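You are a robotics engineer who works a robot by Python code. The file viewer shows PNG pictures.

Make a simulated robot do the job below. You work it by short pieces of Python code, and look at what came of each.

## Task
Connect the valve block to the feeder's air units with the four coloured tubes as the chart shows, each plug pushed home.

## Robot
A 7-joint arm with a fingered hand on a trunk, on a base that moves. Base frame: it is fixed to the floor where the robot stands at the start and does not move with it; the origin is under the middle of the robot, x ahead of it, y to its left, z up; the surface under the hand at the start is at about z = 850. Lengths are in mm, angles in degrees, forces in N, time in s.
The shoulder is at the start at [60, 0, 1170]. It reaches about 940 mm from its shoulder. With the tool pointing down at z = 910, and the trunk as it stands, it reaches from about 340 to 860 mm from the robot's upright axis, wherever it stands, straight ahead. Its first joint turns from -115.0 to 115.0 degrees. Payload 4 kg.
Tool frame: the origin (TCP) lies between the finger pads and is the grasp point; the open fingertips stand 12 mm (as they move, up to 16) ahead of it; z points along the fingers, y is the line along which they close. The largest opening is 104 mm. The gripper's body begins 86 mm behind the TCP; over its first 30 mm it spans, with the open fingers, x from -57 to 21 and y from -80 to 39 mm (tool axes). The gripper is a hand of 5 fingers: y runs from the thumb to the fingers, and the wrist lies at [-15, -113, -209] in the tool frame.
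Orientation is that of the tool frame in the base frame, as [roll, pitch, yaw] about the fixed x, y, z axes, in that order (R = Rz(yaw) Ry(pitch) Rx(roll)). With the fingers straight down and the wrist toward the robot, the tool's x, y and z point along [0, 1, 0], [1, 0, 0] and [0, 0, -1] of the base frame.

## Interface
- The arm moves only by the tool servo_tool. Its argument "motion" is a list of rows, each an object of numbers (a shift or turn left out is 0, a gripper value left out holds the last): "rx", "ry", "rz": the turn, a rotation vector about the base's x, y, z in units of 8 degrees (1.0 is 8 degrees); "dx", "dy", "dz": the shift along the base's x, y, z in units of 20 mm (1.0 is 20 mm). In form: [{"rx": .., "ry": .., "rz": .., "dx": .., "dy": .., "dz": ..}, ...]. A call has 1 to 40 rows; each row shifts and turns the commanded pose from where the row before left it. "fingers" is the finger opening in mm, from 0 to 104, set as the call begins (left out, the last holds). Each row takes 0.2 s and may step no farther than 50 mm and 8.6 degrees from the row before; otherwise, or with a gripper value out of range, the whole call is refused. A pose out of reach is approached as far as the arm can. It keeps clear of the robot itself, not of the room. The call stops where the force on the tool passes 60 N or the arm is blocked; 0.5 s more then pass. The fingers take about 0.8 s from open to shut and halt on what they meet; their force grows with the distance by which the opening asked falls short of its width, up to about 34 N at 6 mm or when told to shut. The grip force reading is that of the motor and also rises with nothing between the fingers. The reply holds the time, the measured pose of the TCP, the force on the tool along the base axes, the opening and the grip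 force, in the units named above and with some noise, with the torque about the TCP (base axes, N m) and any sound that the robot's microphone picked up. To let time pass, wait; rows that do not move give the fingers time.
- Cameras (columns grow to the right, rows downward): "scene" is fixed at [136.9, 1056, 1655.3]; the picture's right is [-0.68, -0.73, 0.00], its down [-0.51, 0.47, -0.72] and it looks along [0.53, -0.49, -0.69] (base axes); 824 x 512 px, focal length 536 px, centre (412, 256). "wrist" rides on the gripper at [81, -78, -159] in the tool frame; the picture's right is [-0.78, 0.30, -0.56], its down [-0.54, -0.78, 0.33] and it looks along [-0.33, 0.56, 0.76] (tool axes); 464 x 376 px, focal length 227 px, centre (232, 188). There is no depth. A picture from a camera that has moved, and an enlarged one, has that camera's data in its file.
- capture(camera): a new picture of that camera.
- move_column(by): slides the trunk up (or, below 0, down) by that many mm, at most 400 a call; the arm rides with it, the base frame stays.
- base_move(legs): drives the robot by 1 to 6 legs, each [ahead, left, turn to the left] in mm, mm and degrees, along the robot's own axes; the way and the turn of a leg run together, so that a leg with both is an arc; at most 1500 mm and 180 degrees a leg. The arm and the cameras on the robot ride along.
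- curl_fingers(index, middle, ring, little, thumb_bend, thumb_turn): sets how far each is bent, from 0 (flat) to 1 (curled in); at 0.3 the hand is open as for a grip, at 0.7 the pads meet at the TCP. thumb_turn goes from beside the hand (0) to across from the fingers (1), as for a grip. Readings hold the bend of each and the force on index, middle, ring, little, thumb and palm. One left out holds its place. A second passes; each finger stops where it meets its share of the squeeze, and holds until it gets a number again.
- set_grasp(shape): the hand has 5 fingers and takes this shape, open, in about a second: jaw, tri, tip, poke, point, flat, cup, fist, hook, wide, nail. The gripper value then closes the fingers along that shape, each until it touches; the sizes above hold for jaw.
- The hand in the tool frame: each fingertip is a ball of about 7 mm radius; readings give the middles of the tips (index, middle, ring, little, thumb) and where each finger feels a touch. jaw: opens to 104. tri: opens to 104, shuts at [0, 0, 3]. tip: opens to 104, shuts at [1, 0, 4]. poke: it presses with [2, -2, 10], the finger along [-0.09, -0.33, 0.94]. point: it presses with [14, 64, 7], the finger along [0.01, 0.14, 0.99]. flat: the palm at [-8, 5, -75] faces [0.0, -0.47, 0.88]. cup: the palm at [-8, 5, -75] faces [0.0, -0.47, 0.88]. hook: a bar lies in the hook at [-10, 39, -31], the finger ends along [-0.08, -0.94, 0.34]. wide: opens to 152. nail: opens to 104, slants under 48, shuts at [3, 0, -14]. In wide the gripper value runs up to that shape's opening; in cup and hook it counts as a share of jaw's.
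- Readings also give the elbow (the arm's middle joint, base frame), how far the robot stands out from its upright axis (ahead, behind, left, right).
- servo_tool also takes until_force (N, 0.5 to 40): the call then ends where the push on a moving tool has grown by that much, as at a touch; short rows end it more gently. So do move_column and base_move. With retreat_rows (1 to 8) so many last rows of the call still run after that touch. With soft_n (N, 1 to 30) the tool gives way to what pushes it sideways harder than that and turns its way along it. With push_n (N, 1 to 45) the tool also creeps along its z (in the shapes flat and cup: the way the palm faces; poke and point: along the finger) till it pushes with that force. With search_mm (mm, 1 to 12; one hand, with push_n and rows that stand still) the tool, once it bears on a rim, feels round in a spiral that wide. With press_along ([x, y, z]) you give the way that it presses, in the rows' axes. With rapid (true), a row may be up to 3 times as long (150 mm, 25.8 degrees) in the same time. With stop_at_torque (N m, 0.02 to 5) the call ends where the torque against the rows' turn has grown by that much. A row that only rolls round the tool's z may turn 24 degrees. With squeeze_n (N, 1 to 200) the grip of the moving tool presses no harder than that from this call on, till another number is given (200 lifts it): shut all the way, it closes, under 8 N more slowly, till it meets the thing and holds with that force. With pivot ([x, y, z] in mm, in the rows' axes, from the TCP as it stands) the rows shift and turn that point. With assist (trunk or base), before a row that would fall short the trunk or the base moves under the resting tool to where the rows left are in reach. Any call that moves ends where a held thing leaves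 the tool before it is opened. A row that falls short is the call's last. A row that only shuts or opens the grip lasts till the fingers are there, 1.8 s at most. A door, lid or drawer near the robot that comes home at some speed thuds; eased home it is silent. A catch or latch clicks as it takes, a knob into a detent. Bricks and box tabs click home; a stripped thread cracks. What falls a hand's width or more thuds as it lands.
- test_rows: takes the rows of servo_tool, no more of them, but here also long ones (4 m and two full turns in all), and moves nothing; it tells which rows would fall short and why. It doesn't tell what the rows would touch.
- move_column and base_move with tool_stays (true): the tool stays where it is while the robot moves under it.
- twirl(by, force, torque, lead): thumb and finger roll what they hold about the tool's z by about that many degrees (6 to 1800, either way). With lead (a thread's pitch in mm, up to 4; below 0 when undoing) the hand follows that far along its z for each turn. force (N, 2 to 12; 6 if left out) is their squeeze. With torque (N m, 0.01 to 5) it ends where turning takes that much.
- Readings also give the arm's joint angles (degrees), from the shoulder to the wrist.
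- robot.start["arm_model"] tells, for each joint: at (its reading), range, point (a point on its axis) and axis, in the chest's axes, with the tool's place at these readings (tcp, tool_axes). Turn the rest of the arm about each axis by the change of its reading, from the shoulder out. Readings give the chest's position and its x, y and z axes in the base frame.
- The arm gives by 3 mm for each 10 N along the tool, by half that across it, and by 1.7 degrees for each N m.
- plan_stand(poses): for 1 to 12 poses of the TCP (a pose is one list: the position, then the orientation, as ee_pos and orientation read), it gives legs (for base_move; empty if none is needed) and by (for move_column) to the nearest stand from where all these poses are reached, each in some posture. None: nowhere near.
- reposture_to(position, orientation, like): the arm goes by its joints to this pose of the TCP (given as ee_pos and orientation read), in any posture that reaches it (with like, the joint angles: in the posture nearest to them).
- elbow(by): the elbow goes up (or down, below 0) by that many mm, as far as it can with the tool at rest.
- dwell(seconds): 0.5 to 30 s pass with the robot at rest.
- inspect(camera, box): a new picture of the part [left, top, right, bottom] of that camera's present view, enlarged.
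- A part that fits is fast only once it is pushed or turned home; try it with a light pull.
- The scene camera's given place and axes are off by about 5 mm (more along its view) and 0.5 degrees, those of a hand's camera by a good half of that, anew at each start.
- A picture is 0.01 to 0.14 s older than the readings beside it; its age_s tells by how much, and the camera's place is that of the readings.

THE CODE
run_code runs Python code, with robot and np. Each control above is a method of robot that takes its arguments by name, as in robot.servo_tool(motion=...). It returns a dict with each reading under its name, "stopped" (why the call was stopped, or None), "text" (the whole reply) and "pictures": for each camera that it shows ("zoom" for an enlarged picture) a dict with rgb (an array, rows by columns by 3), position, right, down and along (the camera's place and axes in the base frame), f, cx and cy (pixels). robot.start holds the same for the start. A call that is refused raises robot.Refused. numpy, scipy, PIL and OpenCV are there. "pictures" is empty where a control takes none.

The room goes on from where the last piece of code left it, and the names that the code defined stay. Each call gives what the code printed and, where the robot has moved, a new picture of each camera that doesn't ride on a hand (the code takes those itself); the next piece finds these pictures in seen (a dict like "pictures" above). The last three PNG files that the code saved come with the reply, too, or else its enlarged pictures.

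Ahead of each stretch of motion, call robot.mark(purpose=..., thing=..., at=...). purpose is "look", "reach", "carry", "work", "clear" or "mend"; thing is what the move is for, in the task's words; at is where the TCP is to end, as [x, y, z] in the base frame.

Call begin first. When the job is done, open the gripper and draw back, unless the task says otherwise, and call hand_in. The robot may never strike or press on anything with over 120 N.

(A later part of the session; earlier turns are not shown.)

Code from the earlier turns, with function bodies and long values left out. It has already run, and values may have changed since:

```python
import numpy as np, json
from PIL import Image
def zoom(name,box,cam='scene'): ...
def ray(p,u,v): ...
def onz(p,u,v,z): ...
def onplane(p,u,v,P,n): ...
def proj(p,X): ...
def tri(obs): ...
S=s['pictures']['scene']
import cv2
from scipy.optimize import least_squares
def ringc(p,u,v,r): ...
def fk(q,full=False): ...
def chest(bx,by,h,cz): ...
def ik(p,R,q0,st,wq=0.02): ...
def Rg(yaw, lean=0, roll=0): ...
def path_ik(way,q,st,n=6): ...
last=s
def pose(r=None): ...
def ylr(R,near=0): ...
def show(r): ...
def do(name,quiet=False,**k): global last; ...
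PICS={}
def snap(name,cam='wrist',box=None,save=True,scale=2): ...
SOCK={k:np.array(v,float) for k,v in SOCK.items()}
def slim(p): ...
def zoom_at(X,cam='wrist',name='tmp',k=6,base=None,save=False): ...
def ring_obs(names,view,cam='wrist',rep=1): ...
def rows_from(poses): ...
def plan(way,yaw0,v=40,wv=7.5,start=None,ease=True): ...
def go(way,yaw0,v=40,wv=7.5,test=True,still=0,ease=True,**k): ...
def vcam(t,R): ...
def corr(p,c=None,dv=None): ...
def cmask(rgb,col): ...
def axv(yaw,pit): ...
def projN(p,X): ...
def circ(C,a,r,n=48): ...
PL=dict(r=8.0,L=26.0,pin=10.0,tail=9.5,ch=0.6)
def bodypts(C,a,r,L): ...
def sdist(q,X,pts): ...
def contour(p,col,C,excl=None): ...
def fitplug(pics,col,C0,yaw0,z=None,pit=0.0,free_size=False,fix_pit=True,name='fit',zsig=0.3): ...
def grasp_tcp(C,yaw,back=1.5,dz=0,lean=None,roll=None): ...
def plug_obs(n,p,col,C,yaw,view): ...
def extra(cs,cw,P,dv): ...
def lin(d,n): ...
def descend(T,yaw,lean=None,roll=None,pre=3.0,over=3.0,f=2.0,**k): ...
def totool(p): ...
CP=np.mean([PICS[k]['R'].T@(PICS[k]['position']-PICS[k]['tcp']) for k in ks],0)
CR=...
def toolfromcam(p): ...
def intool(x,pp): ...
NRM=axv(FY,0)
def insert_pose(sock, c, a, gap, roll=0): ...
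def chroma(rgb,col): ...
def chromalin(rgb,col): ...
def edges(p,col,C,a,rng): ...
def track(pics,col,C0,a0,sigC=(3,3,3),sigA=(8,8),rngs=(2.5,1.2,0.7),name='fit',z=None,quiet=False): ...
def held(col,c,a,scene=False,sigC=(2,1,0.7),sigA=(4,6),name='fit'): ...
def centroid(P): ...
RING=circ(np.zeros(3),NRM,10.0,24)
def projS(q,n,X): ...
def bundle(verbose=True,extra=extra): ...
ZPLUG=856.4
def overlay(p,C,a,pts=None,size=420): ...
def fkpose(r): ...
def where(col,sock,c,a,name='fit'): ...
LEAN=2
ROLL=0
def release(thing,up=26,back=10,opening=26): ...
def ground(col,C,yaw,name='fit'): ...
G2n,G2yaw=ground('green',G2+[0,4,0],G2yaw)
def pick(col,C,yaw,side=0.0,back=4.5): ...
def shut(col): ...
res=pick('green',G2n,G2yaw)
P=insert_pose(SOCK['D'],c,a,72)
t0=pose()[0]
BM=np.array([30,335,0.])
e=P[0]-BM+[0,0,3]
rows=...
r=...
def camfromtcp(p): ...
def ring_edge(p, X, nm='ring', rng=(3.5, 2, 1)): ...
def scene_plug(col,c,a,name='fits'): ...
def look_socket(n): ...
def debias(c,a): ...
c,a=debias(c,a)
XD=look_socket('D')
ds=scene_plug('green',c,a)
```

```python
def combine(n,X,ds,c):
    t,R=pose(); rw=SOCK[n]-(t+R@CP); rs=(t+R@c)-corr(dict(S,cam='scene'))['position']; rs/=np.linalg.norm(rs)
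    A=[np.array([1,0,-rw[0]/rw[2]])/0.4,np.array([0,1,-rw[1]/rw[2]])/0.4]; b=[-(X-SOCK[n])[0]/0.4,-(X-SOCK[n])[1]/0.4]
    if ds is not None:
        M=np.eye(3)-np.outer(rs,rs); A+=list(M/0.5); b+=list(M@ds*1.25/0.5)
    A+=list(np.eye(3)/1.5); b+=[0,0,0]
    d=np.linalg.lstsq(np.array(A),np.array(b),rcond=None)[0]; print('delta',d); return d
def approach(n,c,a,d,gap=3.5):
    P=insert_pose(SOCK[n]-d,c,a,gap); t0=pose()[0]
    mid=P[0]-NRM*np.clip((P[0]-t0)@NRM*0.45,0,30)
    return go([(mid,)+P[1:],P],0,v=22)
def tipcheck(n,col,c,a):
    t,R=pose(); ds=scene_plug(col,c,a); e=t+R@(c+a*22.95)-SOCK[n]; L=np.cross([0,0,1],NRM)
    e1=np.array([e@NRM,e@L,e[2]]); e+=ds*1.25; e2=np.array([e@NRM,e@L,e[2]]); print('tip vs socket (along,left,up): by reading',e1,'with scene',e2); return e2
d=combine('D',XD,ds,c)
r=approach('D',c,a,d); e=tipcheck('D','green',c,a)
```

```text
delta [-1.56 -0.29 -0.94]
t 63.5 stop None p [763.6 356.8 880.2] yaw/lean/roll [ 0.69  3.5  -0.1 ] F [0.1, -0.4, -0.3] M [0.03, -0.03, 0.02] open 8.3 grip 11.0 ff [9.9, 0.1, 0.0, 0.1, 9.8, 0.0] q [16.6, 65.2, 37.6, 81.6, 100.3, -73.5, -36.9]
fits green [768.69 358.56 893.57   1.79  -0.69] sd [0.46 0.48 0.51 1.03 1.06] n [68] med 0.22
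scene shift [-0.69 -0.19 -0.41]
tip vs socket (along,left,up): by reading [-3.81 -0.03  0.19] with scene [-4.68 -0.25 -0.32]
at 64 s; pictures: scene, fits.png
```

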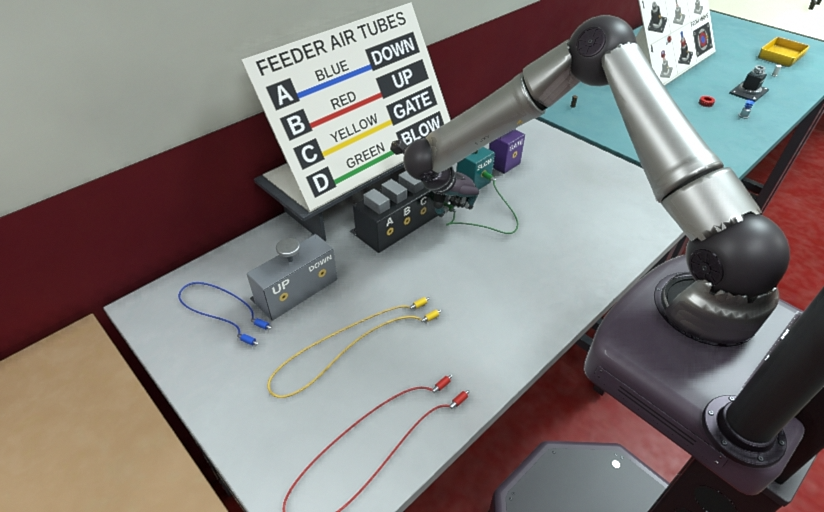

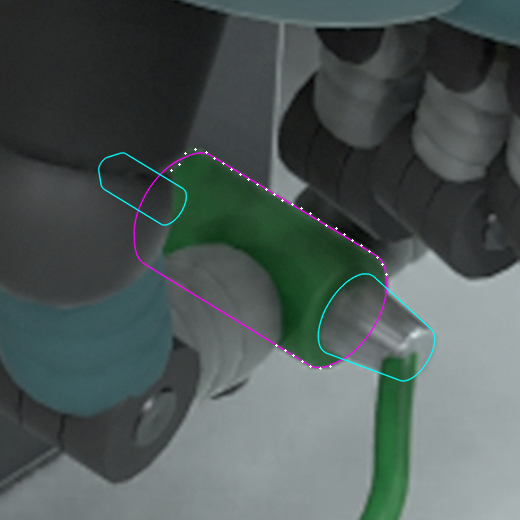

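```python
def push(n,col,c,a,e,thing,f=16,sq=17):
    t0=pose()[0]; L=np.cross([0,0,1],NRM); gap=-e[0]
    robot.mark(purpose='work',thing=thing,at=[float(v) for v in t0+NRM*(gap+10)])
    rows=lin(NRM*min(2.0,gap*0.5)-L*e[1]-np.array([0,0,e[2]-0.2]),1)+lin(NRM*(gap+19),14)
    r=do('servo_tool',motion=rows,until_force=f,squeeze_n=sq,fingers=0)
    print('moved',pose()[0]-t0,'heard',r.get('heard'),[l for l in r['text'].split('\n') if 'heard' in l])
    where(col,SOCK[n],c,a); return r
r=push('D','green',c,a,e,'green tube, second plug into D')
```

```text
t 67.0 stop stopped in row 15: the force on the tool changed by as much as was asked; the commanded pose now lies on the row's line, as far along as the tool got p [780.8 358.2 879.2] yaw/lean/roll [ 0.29  3.5  -0.2 ] F [-7.7, -1.6, 0.4] M [0.03, -0.13, -0.03] open 7.3 grip 16.8 ff [16.5, 0.0, 0.1, 0.0, 14.4, 0.1] q [15.5, 67.0, 37.5, 77.1, 100.8, -74.5, -39.3]
moved [17.2  1.4 -1. ] heard snap ['heard: snap']
fits green [783.66 359.29 893.69   2.01   0.01] sd [0.55 0.47 0.51 1.33 1.38] n [65] med 0.36
fitw green [781.47 359.66 894.23   0.17   0.09] sd [0.27 0.32 0.47 1.37 1.69] n [33] med 0.13
body front vs face (along, left, up): scene [ 0.53  0.25 -0.03] wrist [-1.65  0.66  0.51] by tcp [ 1.34  1.12 -0.75] in tool [  4.49  -1.91 -13.53]
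at 67 s; pictures: scene, fits.png, fitw.png
```

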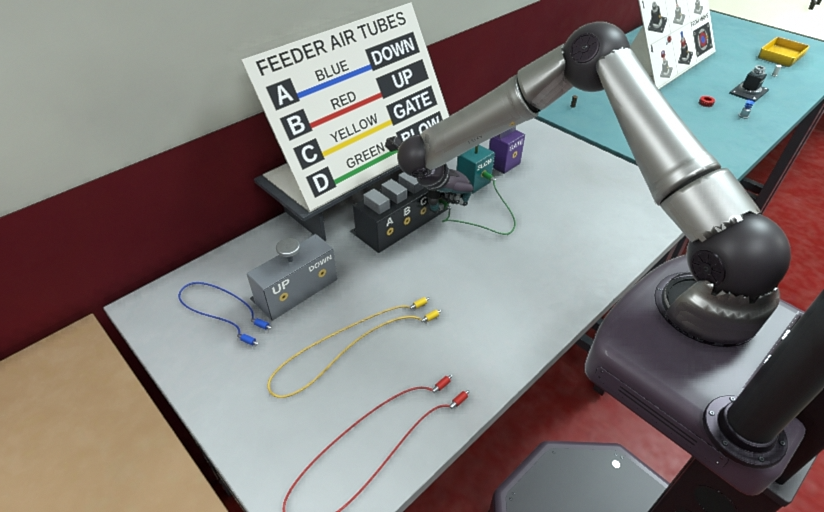

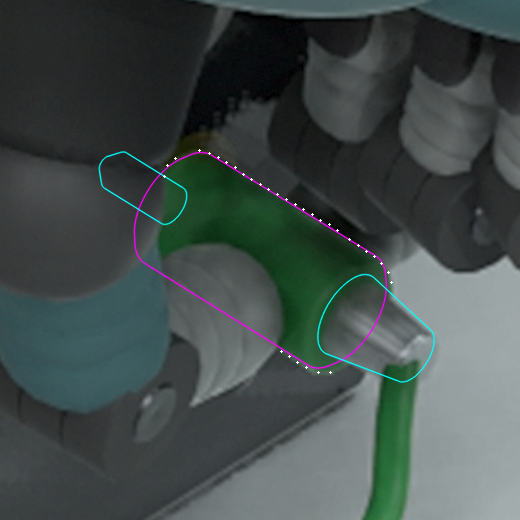

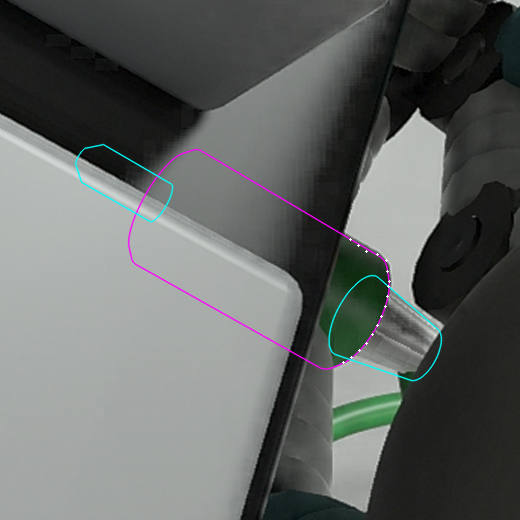

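```python
def tug(n,col,c,a):
    F=np.array(last['wrist_force'])@NRM; d=np.clip((4.0-F)*0.5,2,7)
    r=do('servo_tool',motion=lin(-NRM*d,3)+[dict(dx=0.0)]*3); print('pull',d,r.get('mean force'),r.get('heard'))
    where(col,SOCK[n],c,a,name='tug'); return r
r=tug('D','green',c,a)
def scene_ground(col,C,yaw,name):
    ps=zoom_at(np.r_[C[:2],ZPLUG],'scene',name='gs',k=10)
    x=track([ps],col,np.r_[C[:2],ZPLUG],axv(yaw,0),sigC=(8,8,.01),sigA=(10,.01),rngs=(6,5,3,1.5,0.7),name=name); return x[:3],x[3]
Y1,Y1yaw=scene_ground('yellow',[625.6,576.8],-98.6,'y1'); Y2,Y2yaw=scene_ground('yellow',[587,583],-98.6,'y2')
```

```text
t 68.2 stop None p [778.3 358.2 880.8] yaw/lean/roll [1.01 3.8  0.2 ] F [4.7, -1.0, -1.0] M [0.03, 0.09, -0.01] open 7.2 grip 17.3 ff [15.9, 0.1, 0.0, 0.1, 14.5, 0.1] q [16.1, 66.2, 37.7, 78.8, 100.5, -73.6, -38.7]
pull 5.8674073683605155 [3.78, -1.7, -0.26] None
tugs green [782.6  360.43 894.28   0.27   1.6 ] sd [0.5  0.47 0.51 1.24 1.32] n [67] med 0.2
tugw green [782.7  360.98 894.35  -0.77   0.76] sd [0.26 0.33 0.47 1.41 1.69] n [36] med 0.26
body front vs face (along, left, up): scene [-0.5   1.41  0.56] wrist [-0.39  1.96  0.63] by tcp [0.88 1.39 0.78] in tool [  6.62  -2.18 -13.29]
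y1 yellow [625.67 576.54 856.4  -98.12   0.  ] sd [0.08 0.14 0.01 0.38 0.01] n [123] med 0.09
y2 yellow [587.22 582.03 856.4  -98.63   0.  ] sd [0.08 0.14 0.01 0.38 0.01] n [124] med 0.19
at 68 s; pictures: scene, tugw.png, y1.png, y2.png
```

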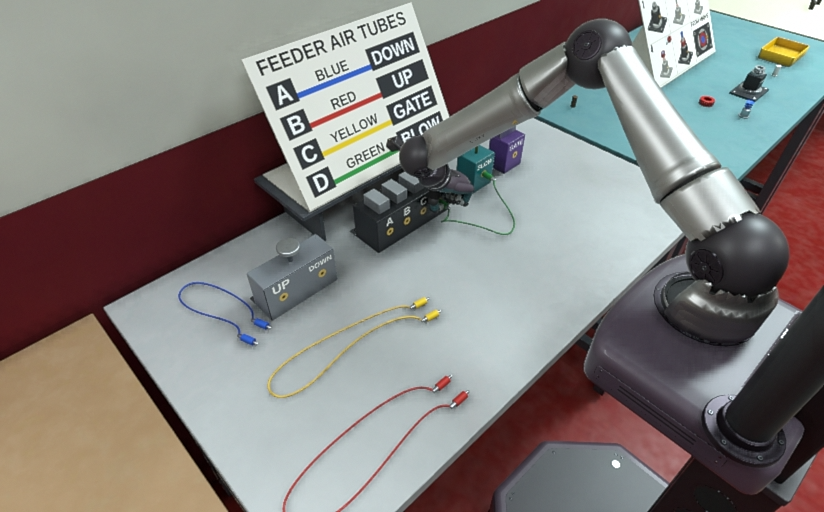

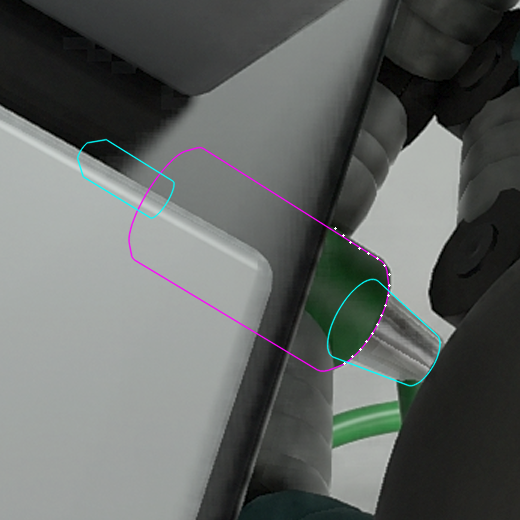

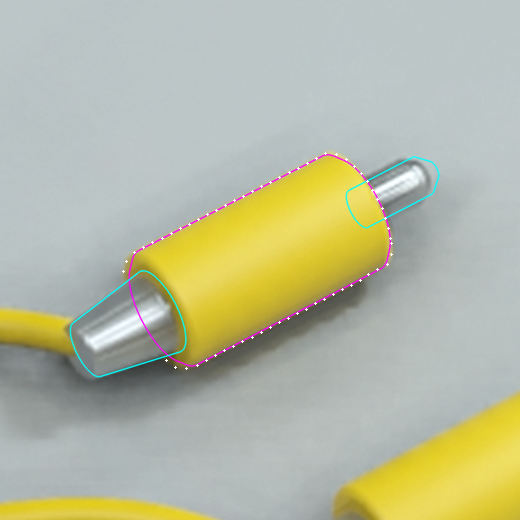

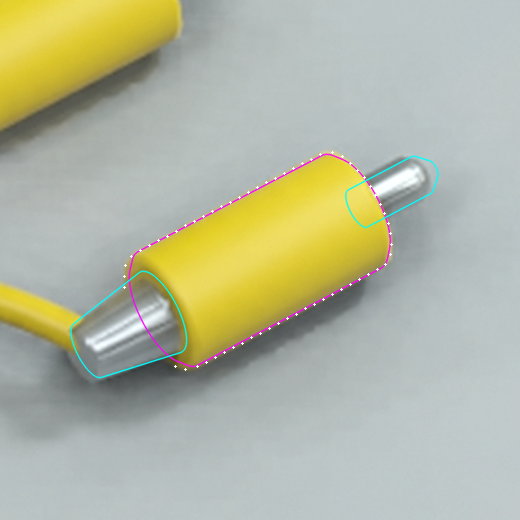

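```python
r=release('green tube, second plug',opening=22)
def sidev(yaw): return np.cross(axv(yaw,0),[0,0,1])
T=grasp_tcp(Y1,Y1yaw,back=4.5,dz=22)-5.5*sidev(Y1yaw)
robot.mark(purpose='reach',thing='yellow tube, first plug',at=[float(v) for v in T-[0,0,22]])
way=[([718,415,922],-22,3),(T+[10,-15,25],Y1yaw+8,2),(T,Y1yaw,LEAN,ROLL)]
t=go(way,0,v=42,wv=7.8,test='only')
if 'every row' in t['text']:
    r=go(way,0,v=42,wv=7.8); print(r['fingertips'])
    Y1n,Y1yaw=ground('yellow',Y1,Y1yaw,'y1'); Y2n,Y2yaw=ground('yellow',Y2,Y2yaw,'y2')
    p=zoom_at(pose()[0]+[0,0,5],name='h1',k=2.5,save=True)
```

```text
t 71.0 stop None p [766.8 357.1 906.3] yaw/lean/roll [0.91 3.8  0.2 ] F [0.4, -0.4, -0.2] M [0.02, -0.01, -0.02] open 21.9 grip 0.1 ff [0.0, 0.0, 0.0, 0.0, 0.1, 0.0] q [17.5, 62.3, 38.8, 82.3, 101.8, -74.5, -38.9]
TEST 14 every row is in reach
fingertips at the last pose, as now bent (base frame): [[612.0, 584.0, 879.0], [636.0, 593.0, 912.0], [641.0, 609.0, 920.0], [644.0, 620.0, 926.0], [649.0, 579.0, 880.0]]
t 74.4 stop None p [630.  583.8 866.9] yaw/lean/roll [-98.21   1.8   -0.2 ] F [0.3, 0.1, -0.1] M [-0.02, -0.01, 0.01] open 21.9 grip 0.1 ff [0.0, 0.1, 0.0, 0.0, 0.0, 0.0] q [9.6, 77.6, 54.0, 71.2, 146.7, -84.9, 50.7]
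[[2.5, 17.7, -13.3], [-9.0, -4.1, -47.0], [-25.4, -7.0, -56.8], [-36.0, -8.3, -61.9], [2.0, -18.7, -14.6]]
y1 yellow [628.66 576.9  856.8  -98.34  -0.  ] sd [0.13 0.15 0.28 0.24 0.01] n [112] med 0.57
by tcp [628.41 576.91 857.38]
y2 yellow [589.93 582.47 856.44 -97.61  -0.  ] sd [0.21 0.16 0.3  0.37 0.01] n [61] med 0.22
by tcp [589.69 582.53 857.06]
at 74 s; pictures: scene, y1.png, y2.png, h1.png
```

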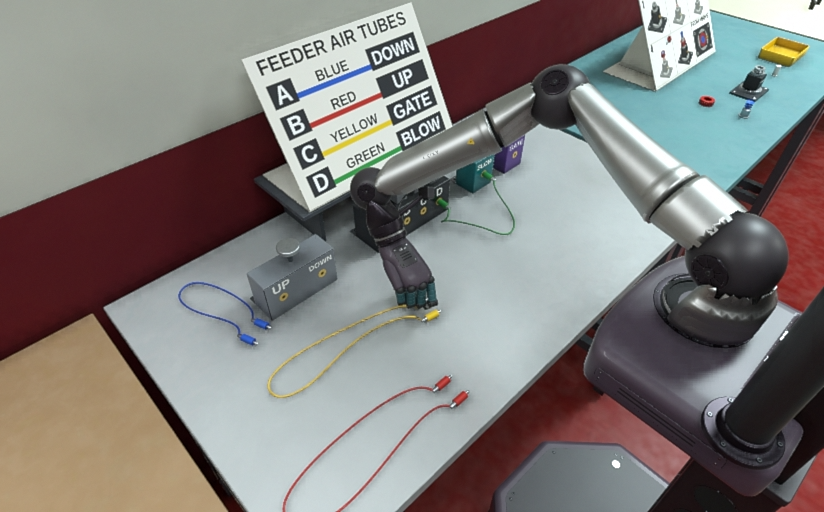

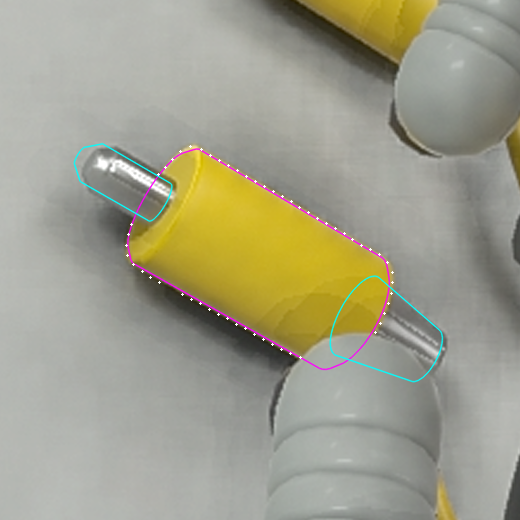

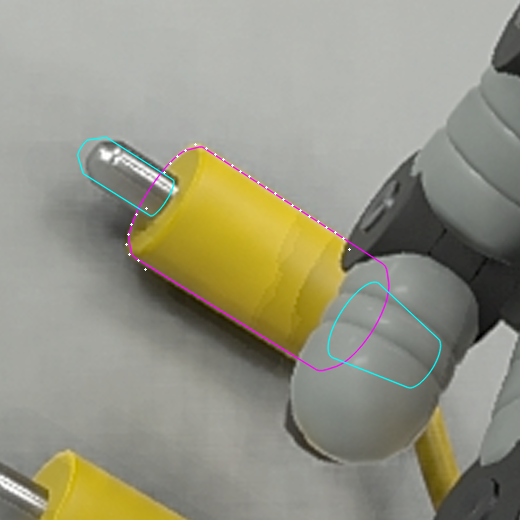

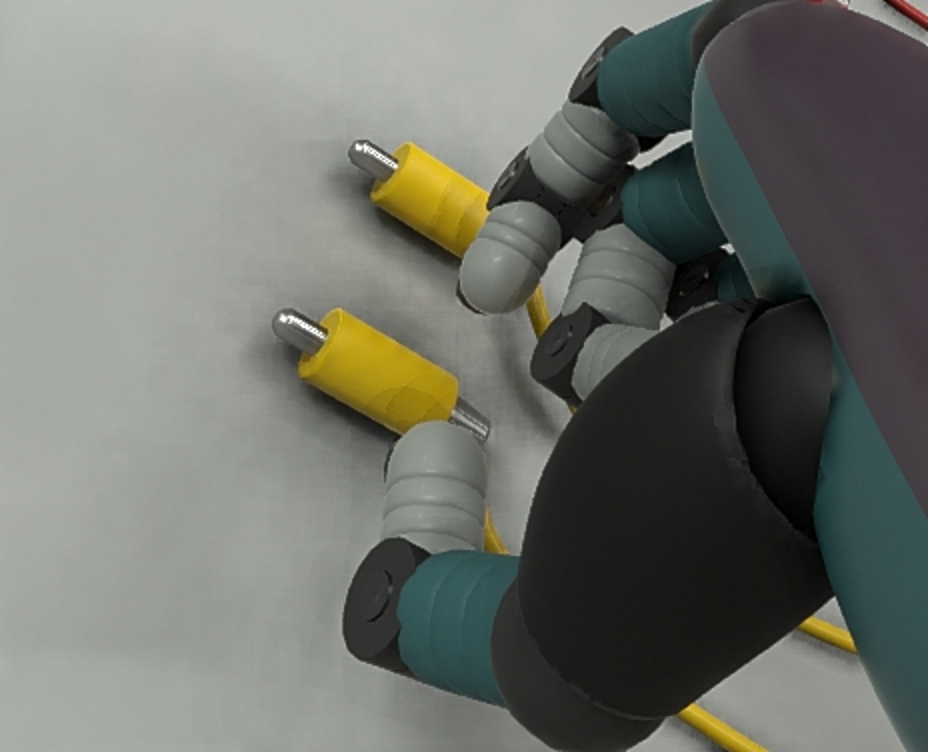

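```python
def pair_descend(C,yaw,spacing=39.0,back=4.5):
    T=grasp_tcp(C,yaw,back=back); sv=sidev(yaw); up=np.array([0,0,1.]); s1=-6.3+(spacing-39)/2
    p0=pose()[0]; A=T+sv*s1+up*6.5
    rows=plan([(T+sv*s1+up*max(9,(p0[2]-T[2])*0.6),yaw,LEAN,ROLL),(A,yaw,LEAN,ROLL)],yaw,v=5,wv=3,ease=False)+[dict(dx=0.0)]
    rows+=lin(sv*(4.2-s1)-up*0.2,3)+[dict(dx=0.0)]+lin(-sv*6.2-up*2.0,2)+lin(-up*1.5,1)+lin(-up*6.8,8)
    r=do('servo_tool',motion=rows,until_force=3.5); print('aim',T+sv*-2.0,r.get('touch'),len(rows))
    zoom_at(pose()[0]+[0,0,12],name='h1',k=2.5,save=True)
    return abs(pose()[0][2]-T[2])<2.2 and r['stopped'] is not None
ok=pair_descend(Y1n+[-0.4,0,0],Y1yaw); print(ok)
```

```text
t 78.2 stop stopped in row 17: the force on the tool changed by as much as was asked; the commanded pose now lies on the row's line, as far along as the tool got p [631.  583.7 843.5] yaw/lean/roll [-98.2   2.3   0.1] F [-0.4, 0.0, 0.9] M [-0.02, 0.01, 0.02] open 22.3 grip 0.1 ff [1.3, 0.0, 0.1, 0.0, 0.0, 0.0] q [8.7, 79.9, 52.7, 70.1, 145.4, -83.4, 50.3]
aim [629.74 583.15 842.52] [[6.3, 13.5, -6.5], None, None, None, None] 20
True
at 78 s; pictures: scene, h1.png
```

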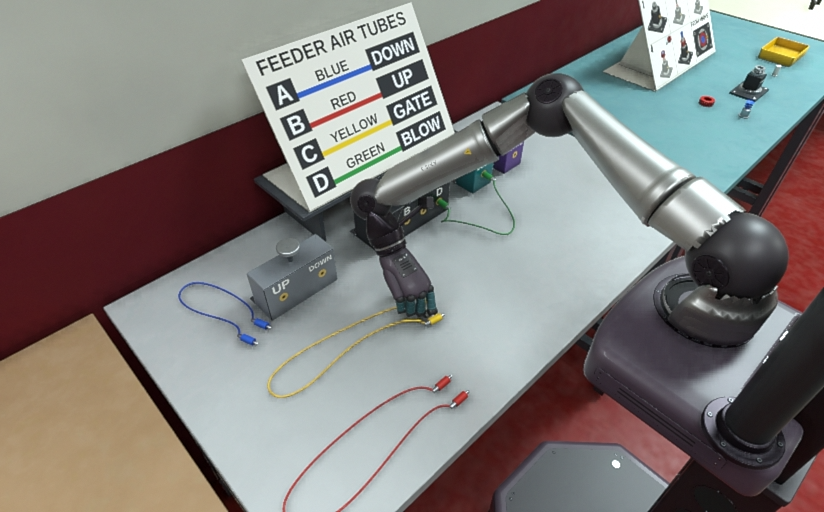

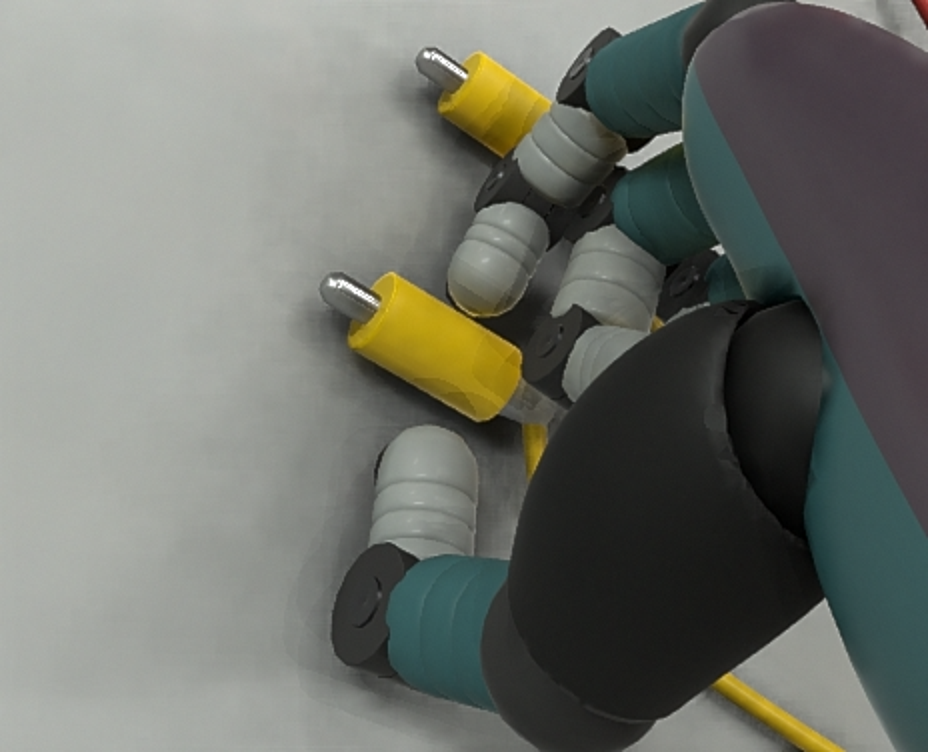

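```python
c,a=shut('yellow')
P=insert_pose(SOCK['C'],c,a,72); print(P)
def lift_rows(way,yaw0,v=35,wv=7.8):
    t0,R=pose(); return lin([0,0,5],1)+lin([0,0,8],1)+plan(way,yaw0,v=v,wv=wv,start=(t0+[0,0,13],R))
t0=pose()[0]
rows=lift_rows([(t0+[4,-18,36],-88,2),(P[0]+[-14,25,10],-14,2.3),P],-98)
print(robot.test_rows(motion=rows)['text'])
```

```text
t 80.8 stop None p [630.4 581.8 842.5] yaw/lean/roll [-98.2   2.3   0. ] F [-0.6, -0.2, 3.2] M [-0.02, 0.04, 0.02] open 9.2 grip 8.1 ff [10.0, 0.0, 0.0, 0.1, 7.5, 0.1] q [8.7, 80.0, 52.7, 70.1, 145.4, -83.4, 50.3]
[[4.0, 9.9, -13.5], [-7.6, -1.8, -59.4], [-24.9, -5.2, -66.3], [-36.3, -5.0, -70.4], [3.3, -13.6, -15.1]] [[4.1, 7.4, -12.8], None, None, None, [3.6, -7.8, -14.1]]
fit yellow [630.69 575.32 858.43 -94.12  -0.13] sd [0.18 0.22 0.35 0.44 0.49] n [101] med 0.68
in tool [  8.31  -2.5  -14.77] [-4.02  2.32]
(array([692.22, 405.06, 878.62]), np.float64(-2.698127182585466), np.float64(2.321174629426504), 0)
every row is in reach
fingertips at the last pose, as now bent (base frame): [[695.0, 396.0, 892.0], [682.0, 408.0, 937.0], [664.0, 412.0, 943.0], [652.0, 413.0, 946.0], [695.0, 419.0, 893.0]]
at 81 s; pictures: scene, fit.png
```

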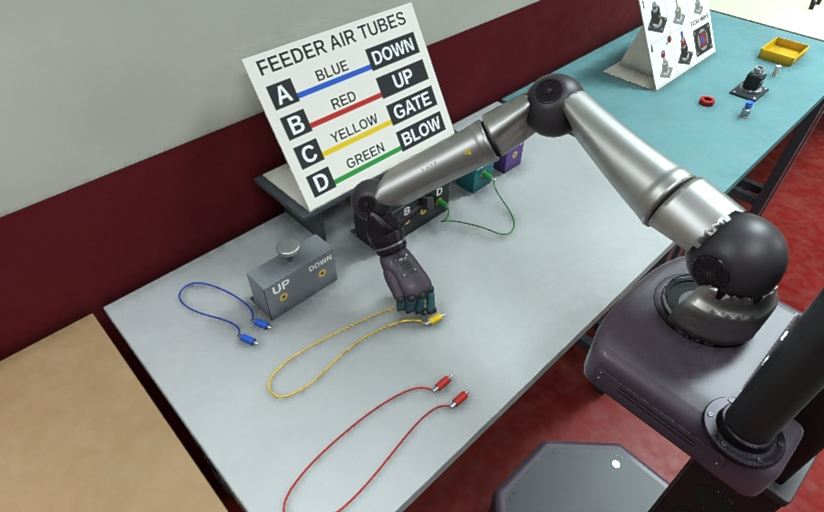

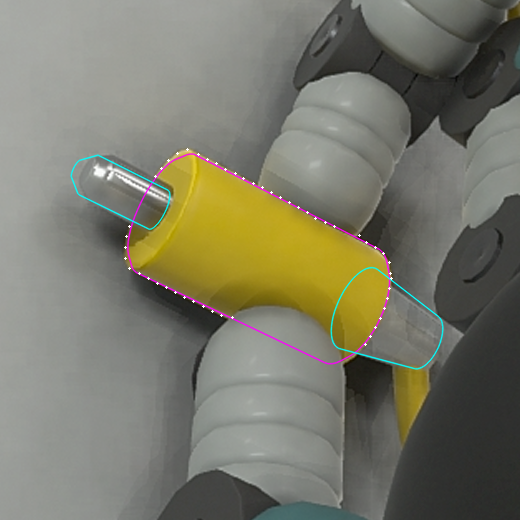

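```python
robot.mark(purpose='carry',thing='yellow tube, first plug to C',at=[774,407,880])
r=do('servo_tool',motion=rows,squeeze_n=11,fingers=0)
# size of the yellow outline, from the view on the table
p=PICS['gw']
p=snap('w7')
PL.update(r=7.0,L=26.3)
c1,a1=held('yellow',c+[0,0.5,1],a,name='fit1'); c1,a1=debias(c1,a1); print(c1,a1,c1+22.95*a1)
X=look_socket('C'); ds=scene_plug('yellow',c1,a1)
```

```text
t 84.5 stop None p [691.9 405.  878.3] yaw/lean/roll [-3.   1.9  0. ] F [-0.3, -0.5, -0.4] M [0.01, 0.0, 0.02] open 8.9 grip 10.6 ff [9.6, 0.1, 0.0, 0.0, 9.6, 0.0] q [19.0, 66.0, 47.9, 92.9, 98.3, -82.9, -23.5]
fit1 yellow [698.28 406.83 891.56  -2.94  -3.65] sd [0.21 0.22 0.39 1.27 2.18] n [102] med 0.33
in tool [  7.68  -1.61 -13.23] axis yaw/pitch in tool [-0.2   5.47] tip [ 30.53  -1.69 -11.05] tip in base [721.15 405.66 890.1 ]
[  7.15  -1.12 -12.11] [ 1.   -0.01  0.05] [ 30.08  -1.44 -11.05]
C by tcp [ 0.85 -0.5   0.  ] by cam [-0.13  0.04  0.  ]
fits yellow [698.98 405.9  890.65  -1.96  -1.45] sd [0.42 0.46 0.54 0.96 1.09] n [84] med 0.34
scene shift [0.29 0.13 0.01]
at 84 s; pictures: scene, fit1.png, ring.png, fits.png
```

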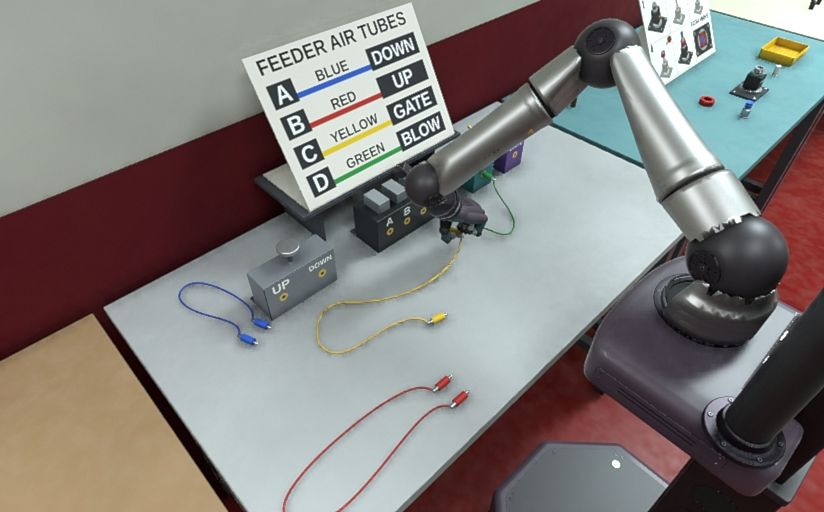

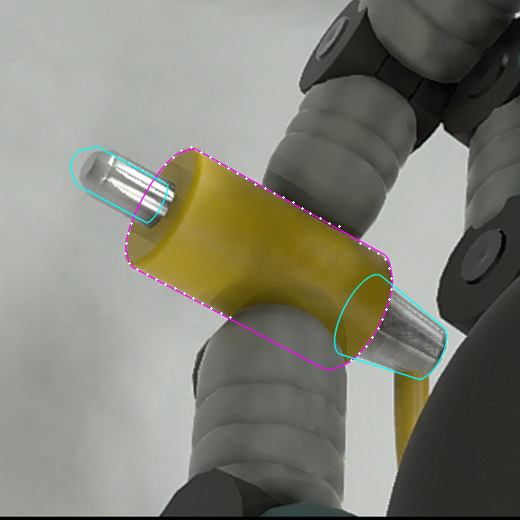

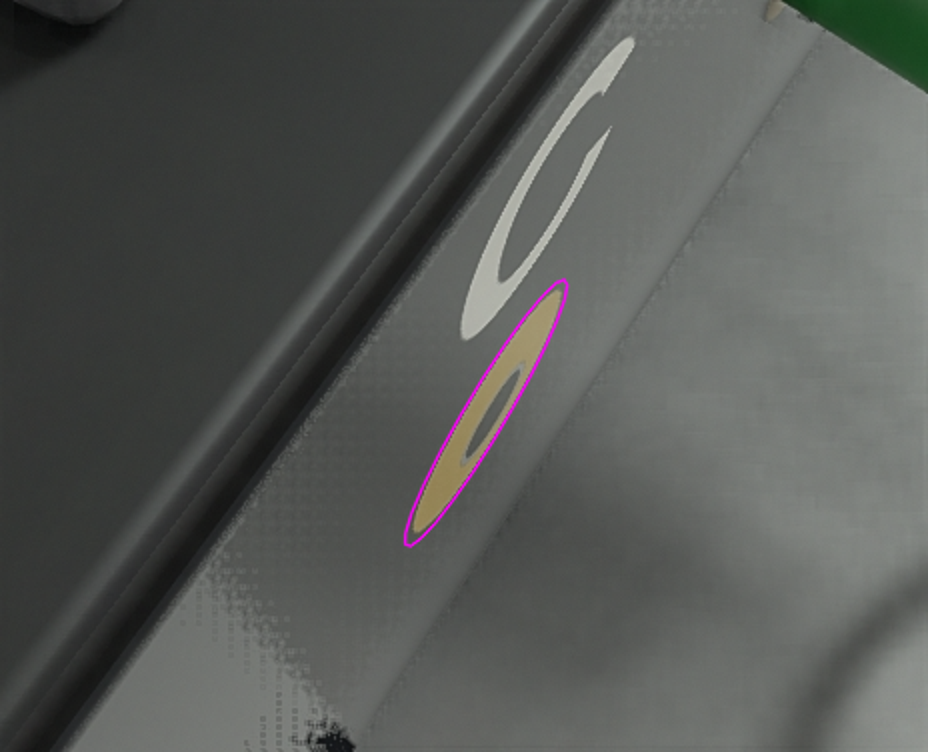

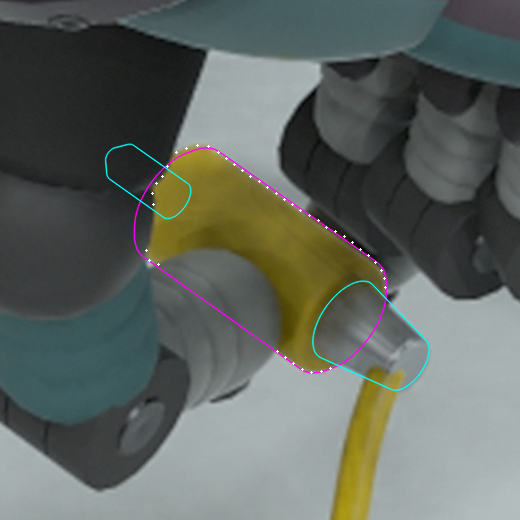

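```python
PL.update(r=6.85,L=26.0)
def setdepth(c,z=-13.0):
    d=c-CP; return CP+d*(z-CP[2])/d[2]
c,a=setdepth(c1,-12.9),a1; print(c)
ds=scene_plug('yellow',c,a); d=combine('C',X,ds,c)
r=approach('C',c,a,d); e=tipcheck('C','yellow',c,a)
p=zoom_at(pose()[0]+[0,-15,12],name='h1',k=2.5,save=True)
```

```text
[  7.55  -1.54 -12.9 ]
fits yellow [698.55 406.14 891.06  -2.31  -0.6 ] sd [0.42 0.47 0.54 1.01 1.1 ] n [84] med 0.44
scene shift [-0.54 -0.02 -0.39]
delta [-0.79  0.29 -0.27]
t 85.9 stop None p [762.  407.9 881.6] yaw/lean/roll [0.6 2.9 0. ] F [-0.2, -0.1, 1.3] M [-0.01, 0.01, 0.0] open 8.9 grip 11.1 ff [9.6, 0.0, 0.0, 0.1, 9.5, 0.0] q [15.6, 69.5, 46.7, 79.8, 96.4, -82.5, -33.9]
fits yellow [767.21 408.81 894.12   1.79   0.52] sd [0.46 0.45 0.52 0.98 1.09] n [78] med 0.38
scene shift [-1.66 -0.7  -0.75]
tip vs socket (along,left,up): by reading [-3.12  0.75  1.25] with scene [-5.22 -0.07  0.31]
at 86 s; pictures: scene, fits.png, h1.png
```

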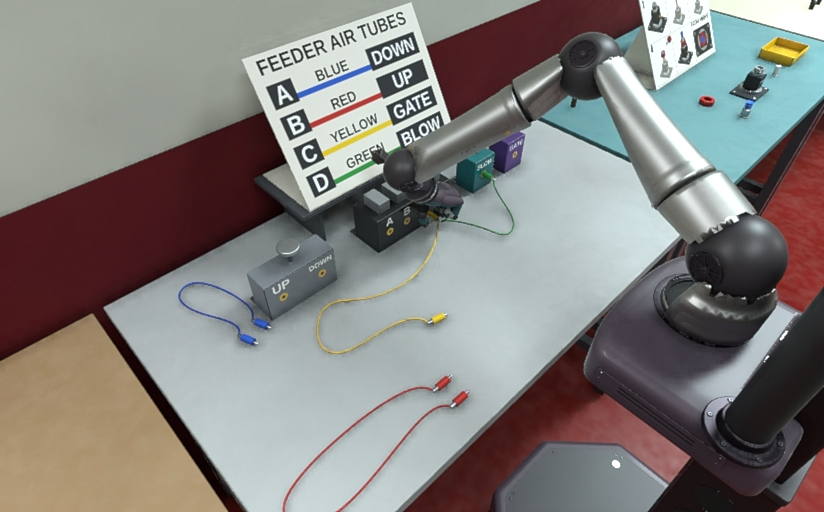

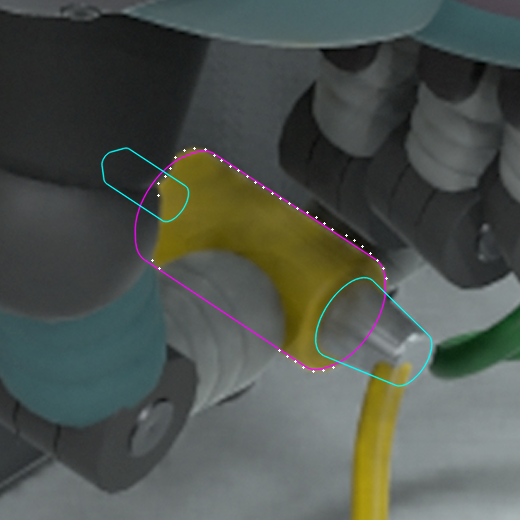

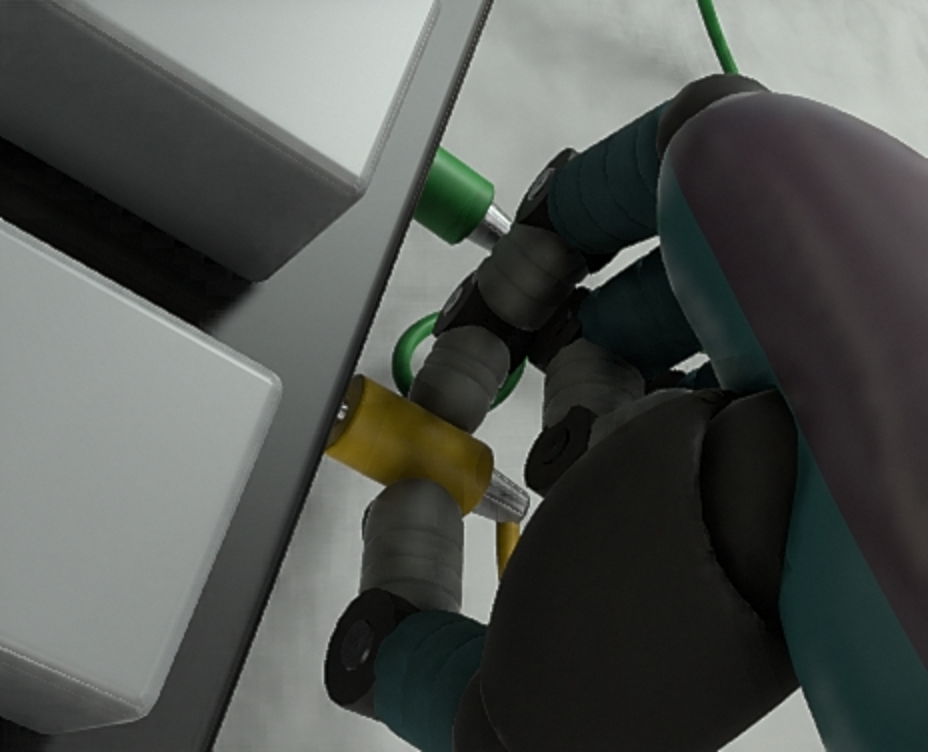

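```python
r=push('C','yellow',c,a,e,'yellow tube, first plug into C')
if r.get('heard'): r=tug('C','yellow',c,a)
Y2,Y2yaw=scene_ground('yellow',[576,584],-100,'y2')
```

```text
t 89.3 stop stopped in row 15: the force on the tool changed by as much as was asked; the commanded pose now lies on the row's line, as far along as the tool got p [777.  406.9 880.1] yaw/lean/roll [ 0.49  3.2  -0.1 ] F [-6.4, 0.4, 1.9] M [-0.01, -0.08, -0.06] open 6.6 grip 16.8 ff [16.4, 0.0, 0.0, 0.0, 17.2, 0.0] q [14.4, 70.9, 46.3, 75.6, 96.3, -82.6, -36.1]
moved [15.  -1.  -1.5] heard snap ['heard: snap']
fits yellow [781.3  408.61 893.15  -0.54   0.26] sd [0.52 0.45 0.53 1.17 1.36] n [78] med 0.47
fitw yellow [781.17 408.46 893.74   1.64   0.2 ] sd [0.27 0.34 0.47 1.37 1.76] n [32] med 0.12
body front vs face (along, left, up): scene [-0.67 -0.46 -0.56] wrist [-0.81 -0.61  0.03] by tcp [ 0.11 -0.74 -0.24] in tool [  5.84  -1.38 -13.07]
t 90.6 stop None p [775.4 407.7 880.6] yaw/lean/roll [ 0.59  3.1  -0.1 ] F [6.8, 0.0, -1.4] M [0.0, 0.08, -0.02] open 7.0 grip 16.9 ff [16.2, 0.0, 0.0, 0.0, 15.9, 0.1] q [14.7, 70.5, 46.4, 76.6, 96.4, -82.6, -35.8]
pull 5.194543551295823 [5.98, -0.21, -0.44] None
tugs yellow [781.33 409.24 893.91   0.11   1.07] sd [0.49 0.46 0.53 1.19 1.37] n [73] med 0.46
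tugw yellow [781.63 408.74 894.87   1.18   0.35] sd [0.26 0.35 0.47 1.39 1.82] n [29] med 0.11
body front vs face (along, left, up): scene [-0.63  0.17  0.2 ] wrist [-0.34 -0.34  1.16] by tcp [0.62 0.27 0.16] in tool [  7.9   -1.58 -12.86]
y2 yellow [572.65 576.18 856.4  -96.76   0.  ] sd [0.08 0.14 0.01 0.37 0.01] n [123] med 0.12
at 91 s; pictures: scene, tugs.png, tugw.png, y2.png
```

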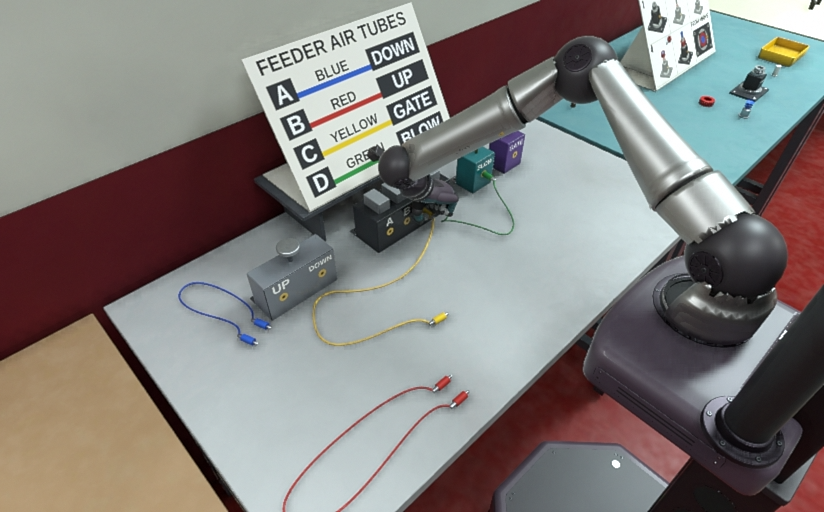

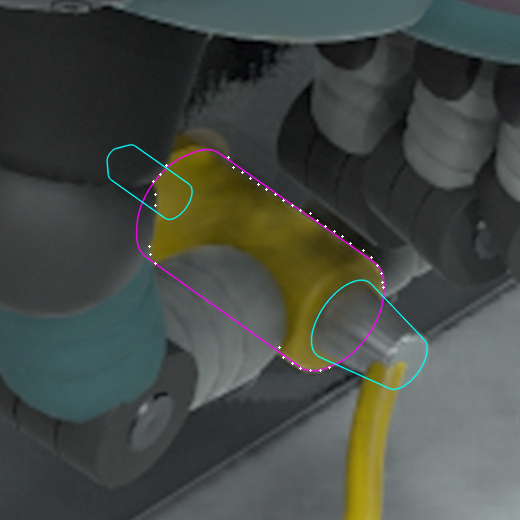

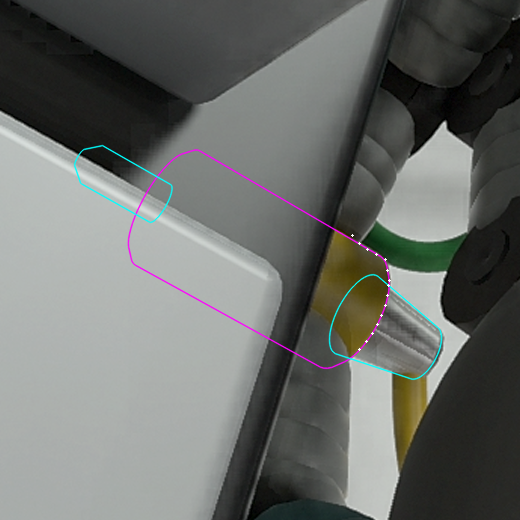

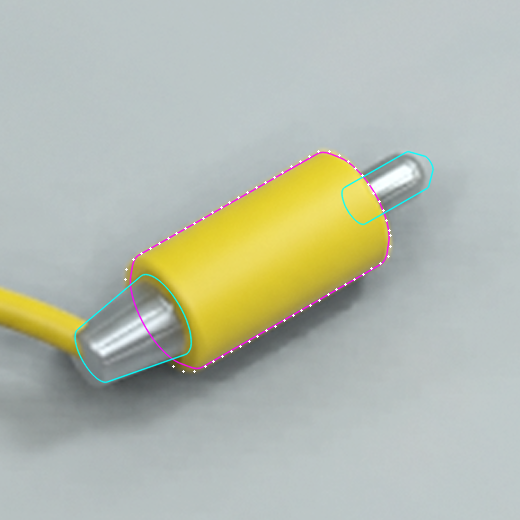

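```python
r=release('yellow tube, first plug',opening=20)
T=grasp_tcp(Y2+[2,0,0],Y2yaw,back=4.5,dz=22)
robot.mark(purpose='reach',thing='yellow tube, second plug',at=[float(v) for v in T-[0,0,22]])
way=[([712,445,922],-22,3),(T+[14,-12,25],Y2yaw+8,2),(T,Y2yaw,LEAN,ROLL)]
t=go(way,0,v=42,wv=7.8,test='only')
if 'every row' in t['text']:
    r=go(way,0,v=42,wv=7.8,fingers=25); print(r['fingertips'])
    Y2n,Y2yaw=ground('yellow',Y2,Y2yaw,'y2')
    p=zoom_at(SOCK['C'],'scene',name='hs',k=8,save=True)
```

```text
t 93.4 stop None p [764.1 407.6 904.9] yaw/lean/roll [ 0.59  3.1  -0.1 ] F [-0.4, 0.6, 0.3] M [-0.02, -0.01, -0.01] open 20.3 grip 0.0 ff [0.1, 0.1, 0.0, 0.1, 0.0, 0.0] q [16.0, 67.0, 47.6, 80.1, 97.9, -83.6, -35.4]
TEST 14 every row is in reach
fingertips at the last pose, as now bent (base frame): [[555.0, 582.0, 880.0], [578.0, 592.0, 913.0], [583.0, 609.0, 920.0], [586.0, 621.0, 927.0], [591.0, 579.0, 881.0]]
t 96.8 stop None p [572.7 582.2 865.3] yaw/lean/roll [-96.9   2.1   0. ] F [-0.8, -0.7, 1.0] M [-0.01, 0.0, -0.03] open 24.8 grip 0.0 ff [0.0, 0.0, 0.1, 0.0, 0.0, 0.0] q [12.9, 74.9, 55.5, 84.9, 145.1, -78.2, 55.9]
[[3.1, 18.8, -13.3], [-7.4, -4.6, -46.9], [-24.4, -6.8, -55.1], [-36.4, -8.6, -61.8], [2.6, -20.9, -14.8]]
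y2 yellow [574.62 576.67 856.7  -95.68  -0.  ] sd [0.12 0.15 0.28 0.22 0.01] n [111] med 0.47
by tcp [575.24 575.27 857.5 ]
at 97 s; pictures: scene, y2.png, hs.png
```

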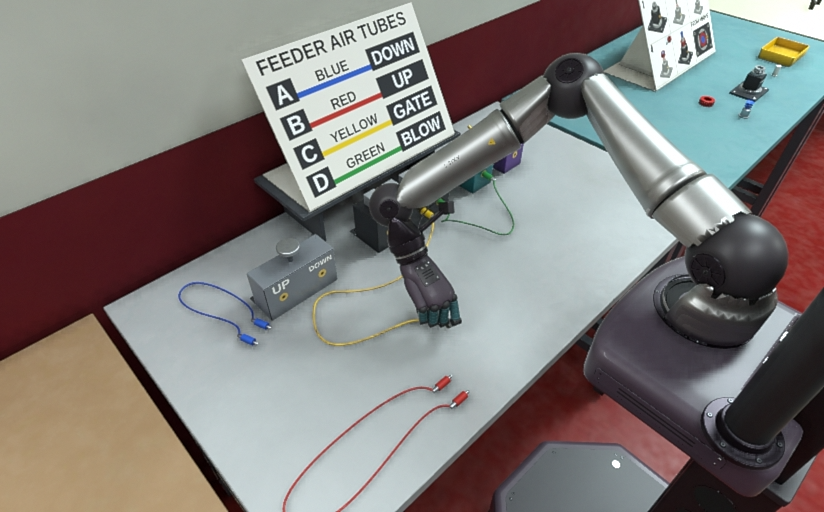

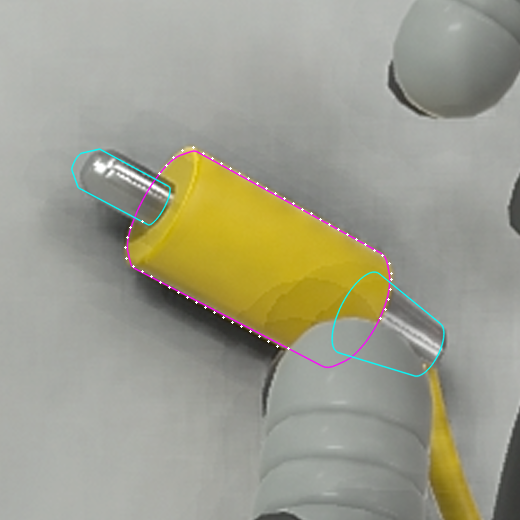

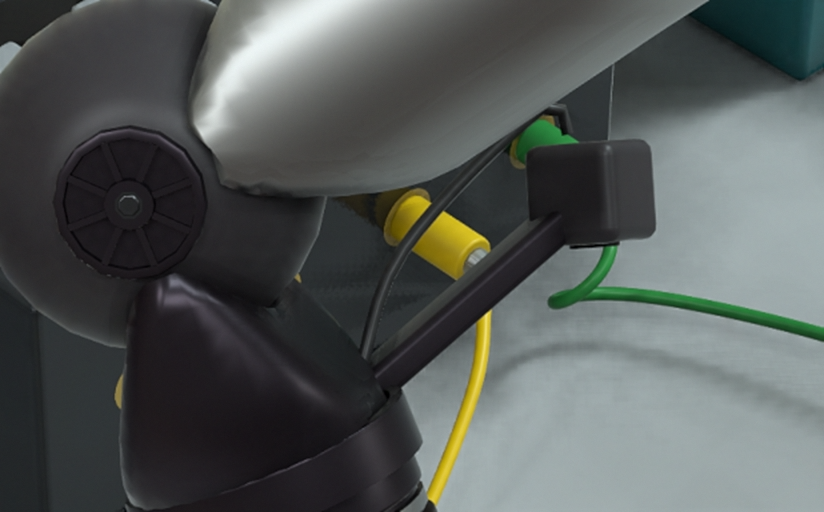

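```python
res=pick('yellow',Y2n+[-0.5,0.5,0],Y2yaw)
c,a=res
P=insert_pose(SOCK['GATE'],np.array([c[0]-0.5,-1.7,-13]),axv(-0.7,3),72); print(P)
t0=pose()[0]
rows=lift_rows([(t0+[2,-25,42],-90,2),([640,300,915],-45,2.5),(P[0]+[-10,30,8],-5,3),P],-96,v=40)
print(len(rows),robot.test_rows(motion=rows)['text'])
```

```text
t 99.4 stop stopped in row 11: the force on the tool changed by as much as was asked; the commanded pose now lies on the row's line, as far along as the tool got p [575.7 582.9 843.5] yaw/lean/roll [-95.5   1.8   0.1] F [-0.2, -0.4, 0.5] M [0.0, 0.03, 0.02] open 25.5 grip 0.1 ff [0.9, 0.0, 0.1, 0.0, 0.1, 0.1] q [11.9, 77.3, 54.2, 83.4, 143.4, -77.4, 54.1]
aim [574.18 582.27 842.52] [[6.0, 16.1, -6.9], None, None, None, None]
t 102.0 stop None p [573.2 583.8 843.3] yaw/lean/roll [-95.5   1.8   0. ] F [-1.2, 0.2, 3.9] M [-0.02, 0.07, -0.05] open 8.8 grip 7.5 ff [11.7, 0.1, 0.0, 0.0, 8.3, 0.1] q [11.8, 77.4, 54.1, 83.3, 143.4, -77.4, 54.1]
[[3.9, 9.9, -14.4], [-7.5, -3.3, -58.6], [-24.6, -5.3, -66.1], [-36.9, -6.3, -70.9], [2.9, -14.0, -14.6]] [[4.6, 8.4, -11.4], None, None, None, [3.0, -7.6, -14.9]]
fit yellow [575.9  577.47 858.67 -93.    -0.19] sd [0.17 0.21 0.34 0.33 0.49] n [107] med 0.31
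in tool [  7.87  -2.63 -14.8 ] [-2.4   2.02]
(array([700.97,  80.06, 880.4 ]), np.float64(0.6209593733070043), np.float64(3.000223498670426), 0)
17 every row is in reach
fingertips at the last pose, as now bent (base frame): [[705.0, 69.0, 893.0], [691.0, 81.0, 937.0], [674.0, 83.0, 942.0], [661.0, 84.0, 948.0], [704.0, 93.0, 894.0]]
at 102 s; pictures: scene, fit.png
```

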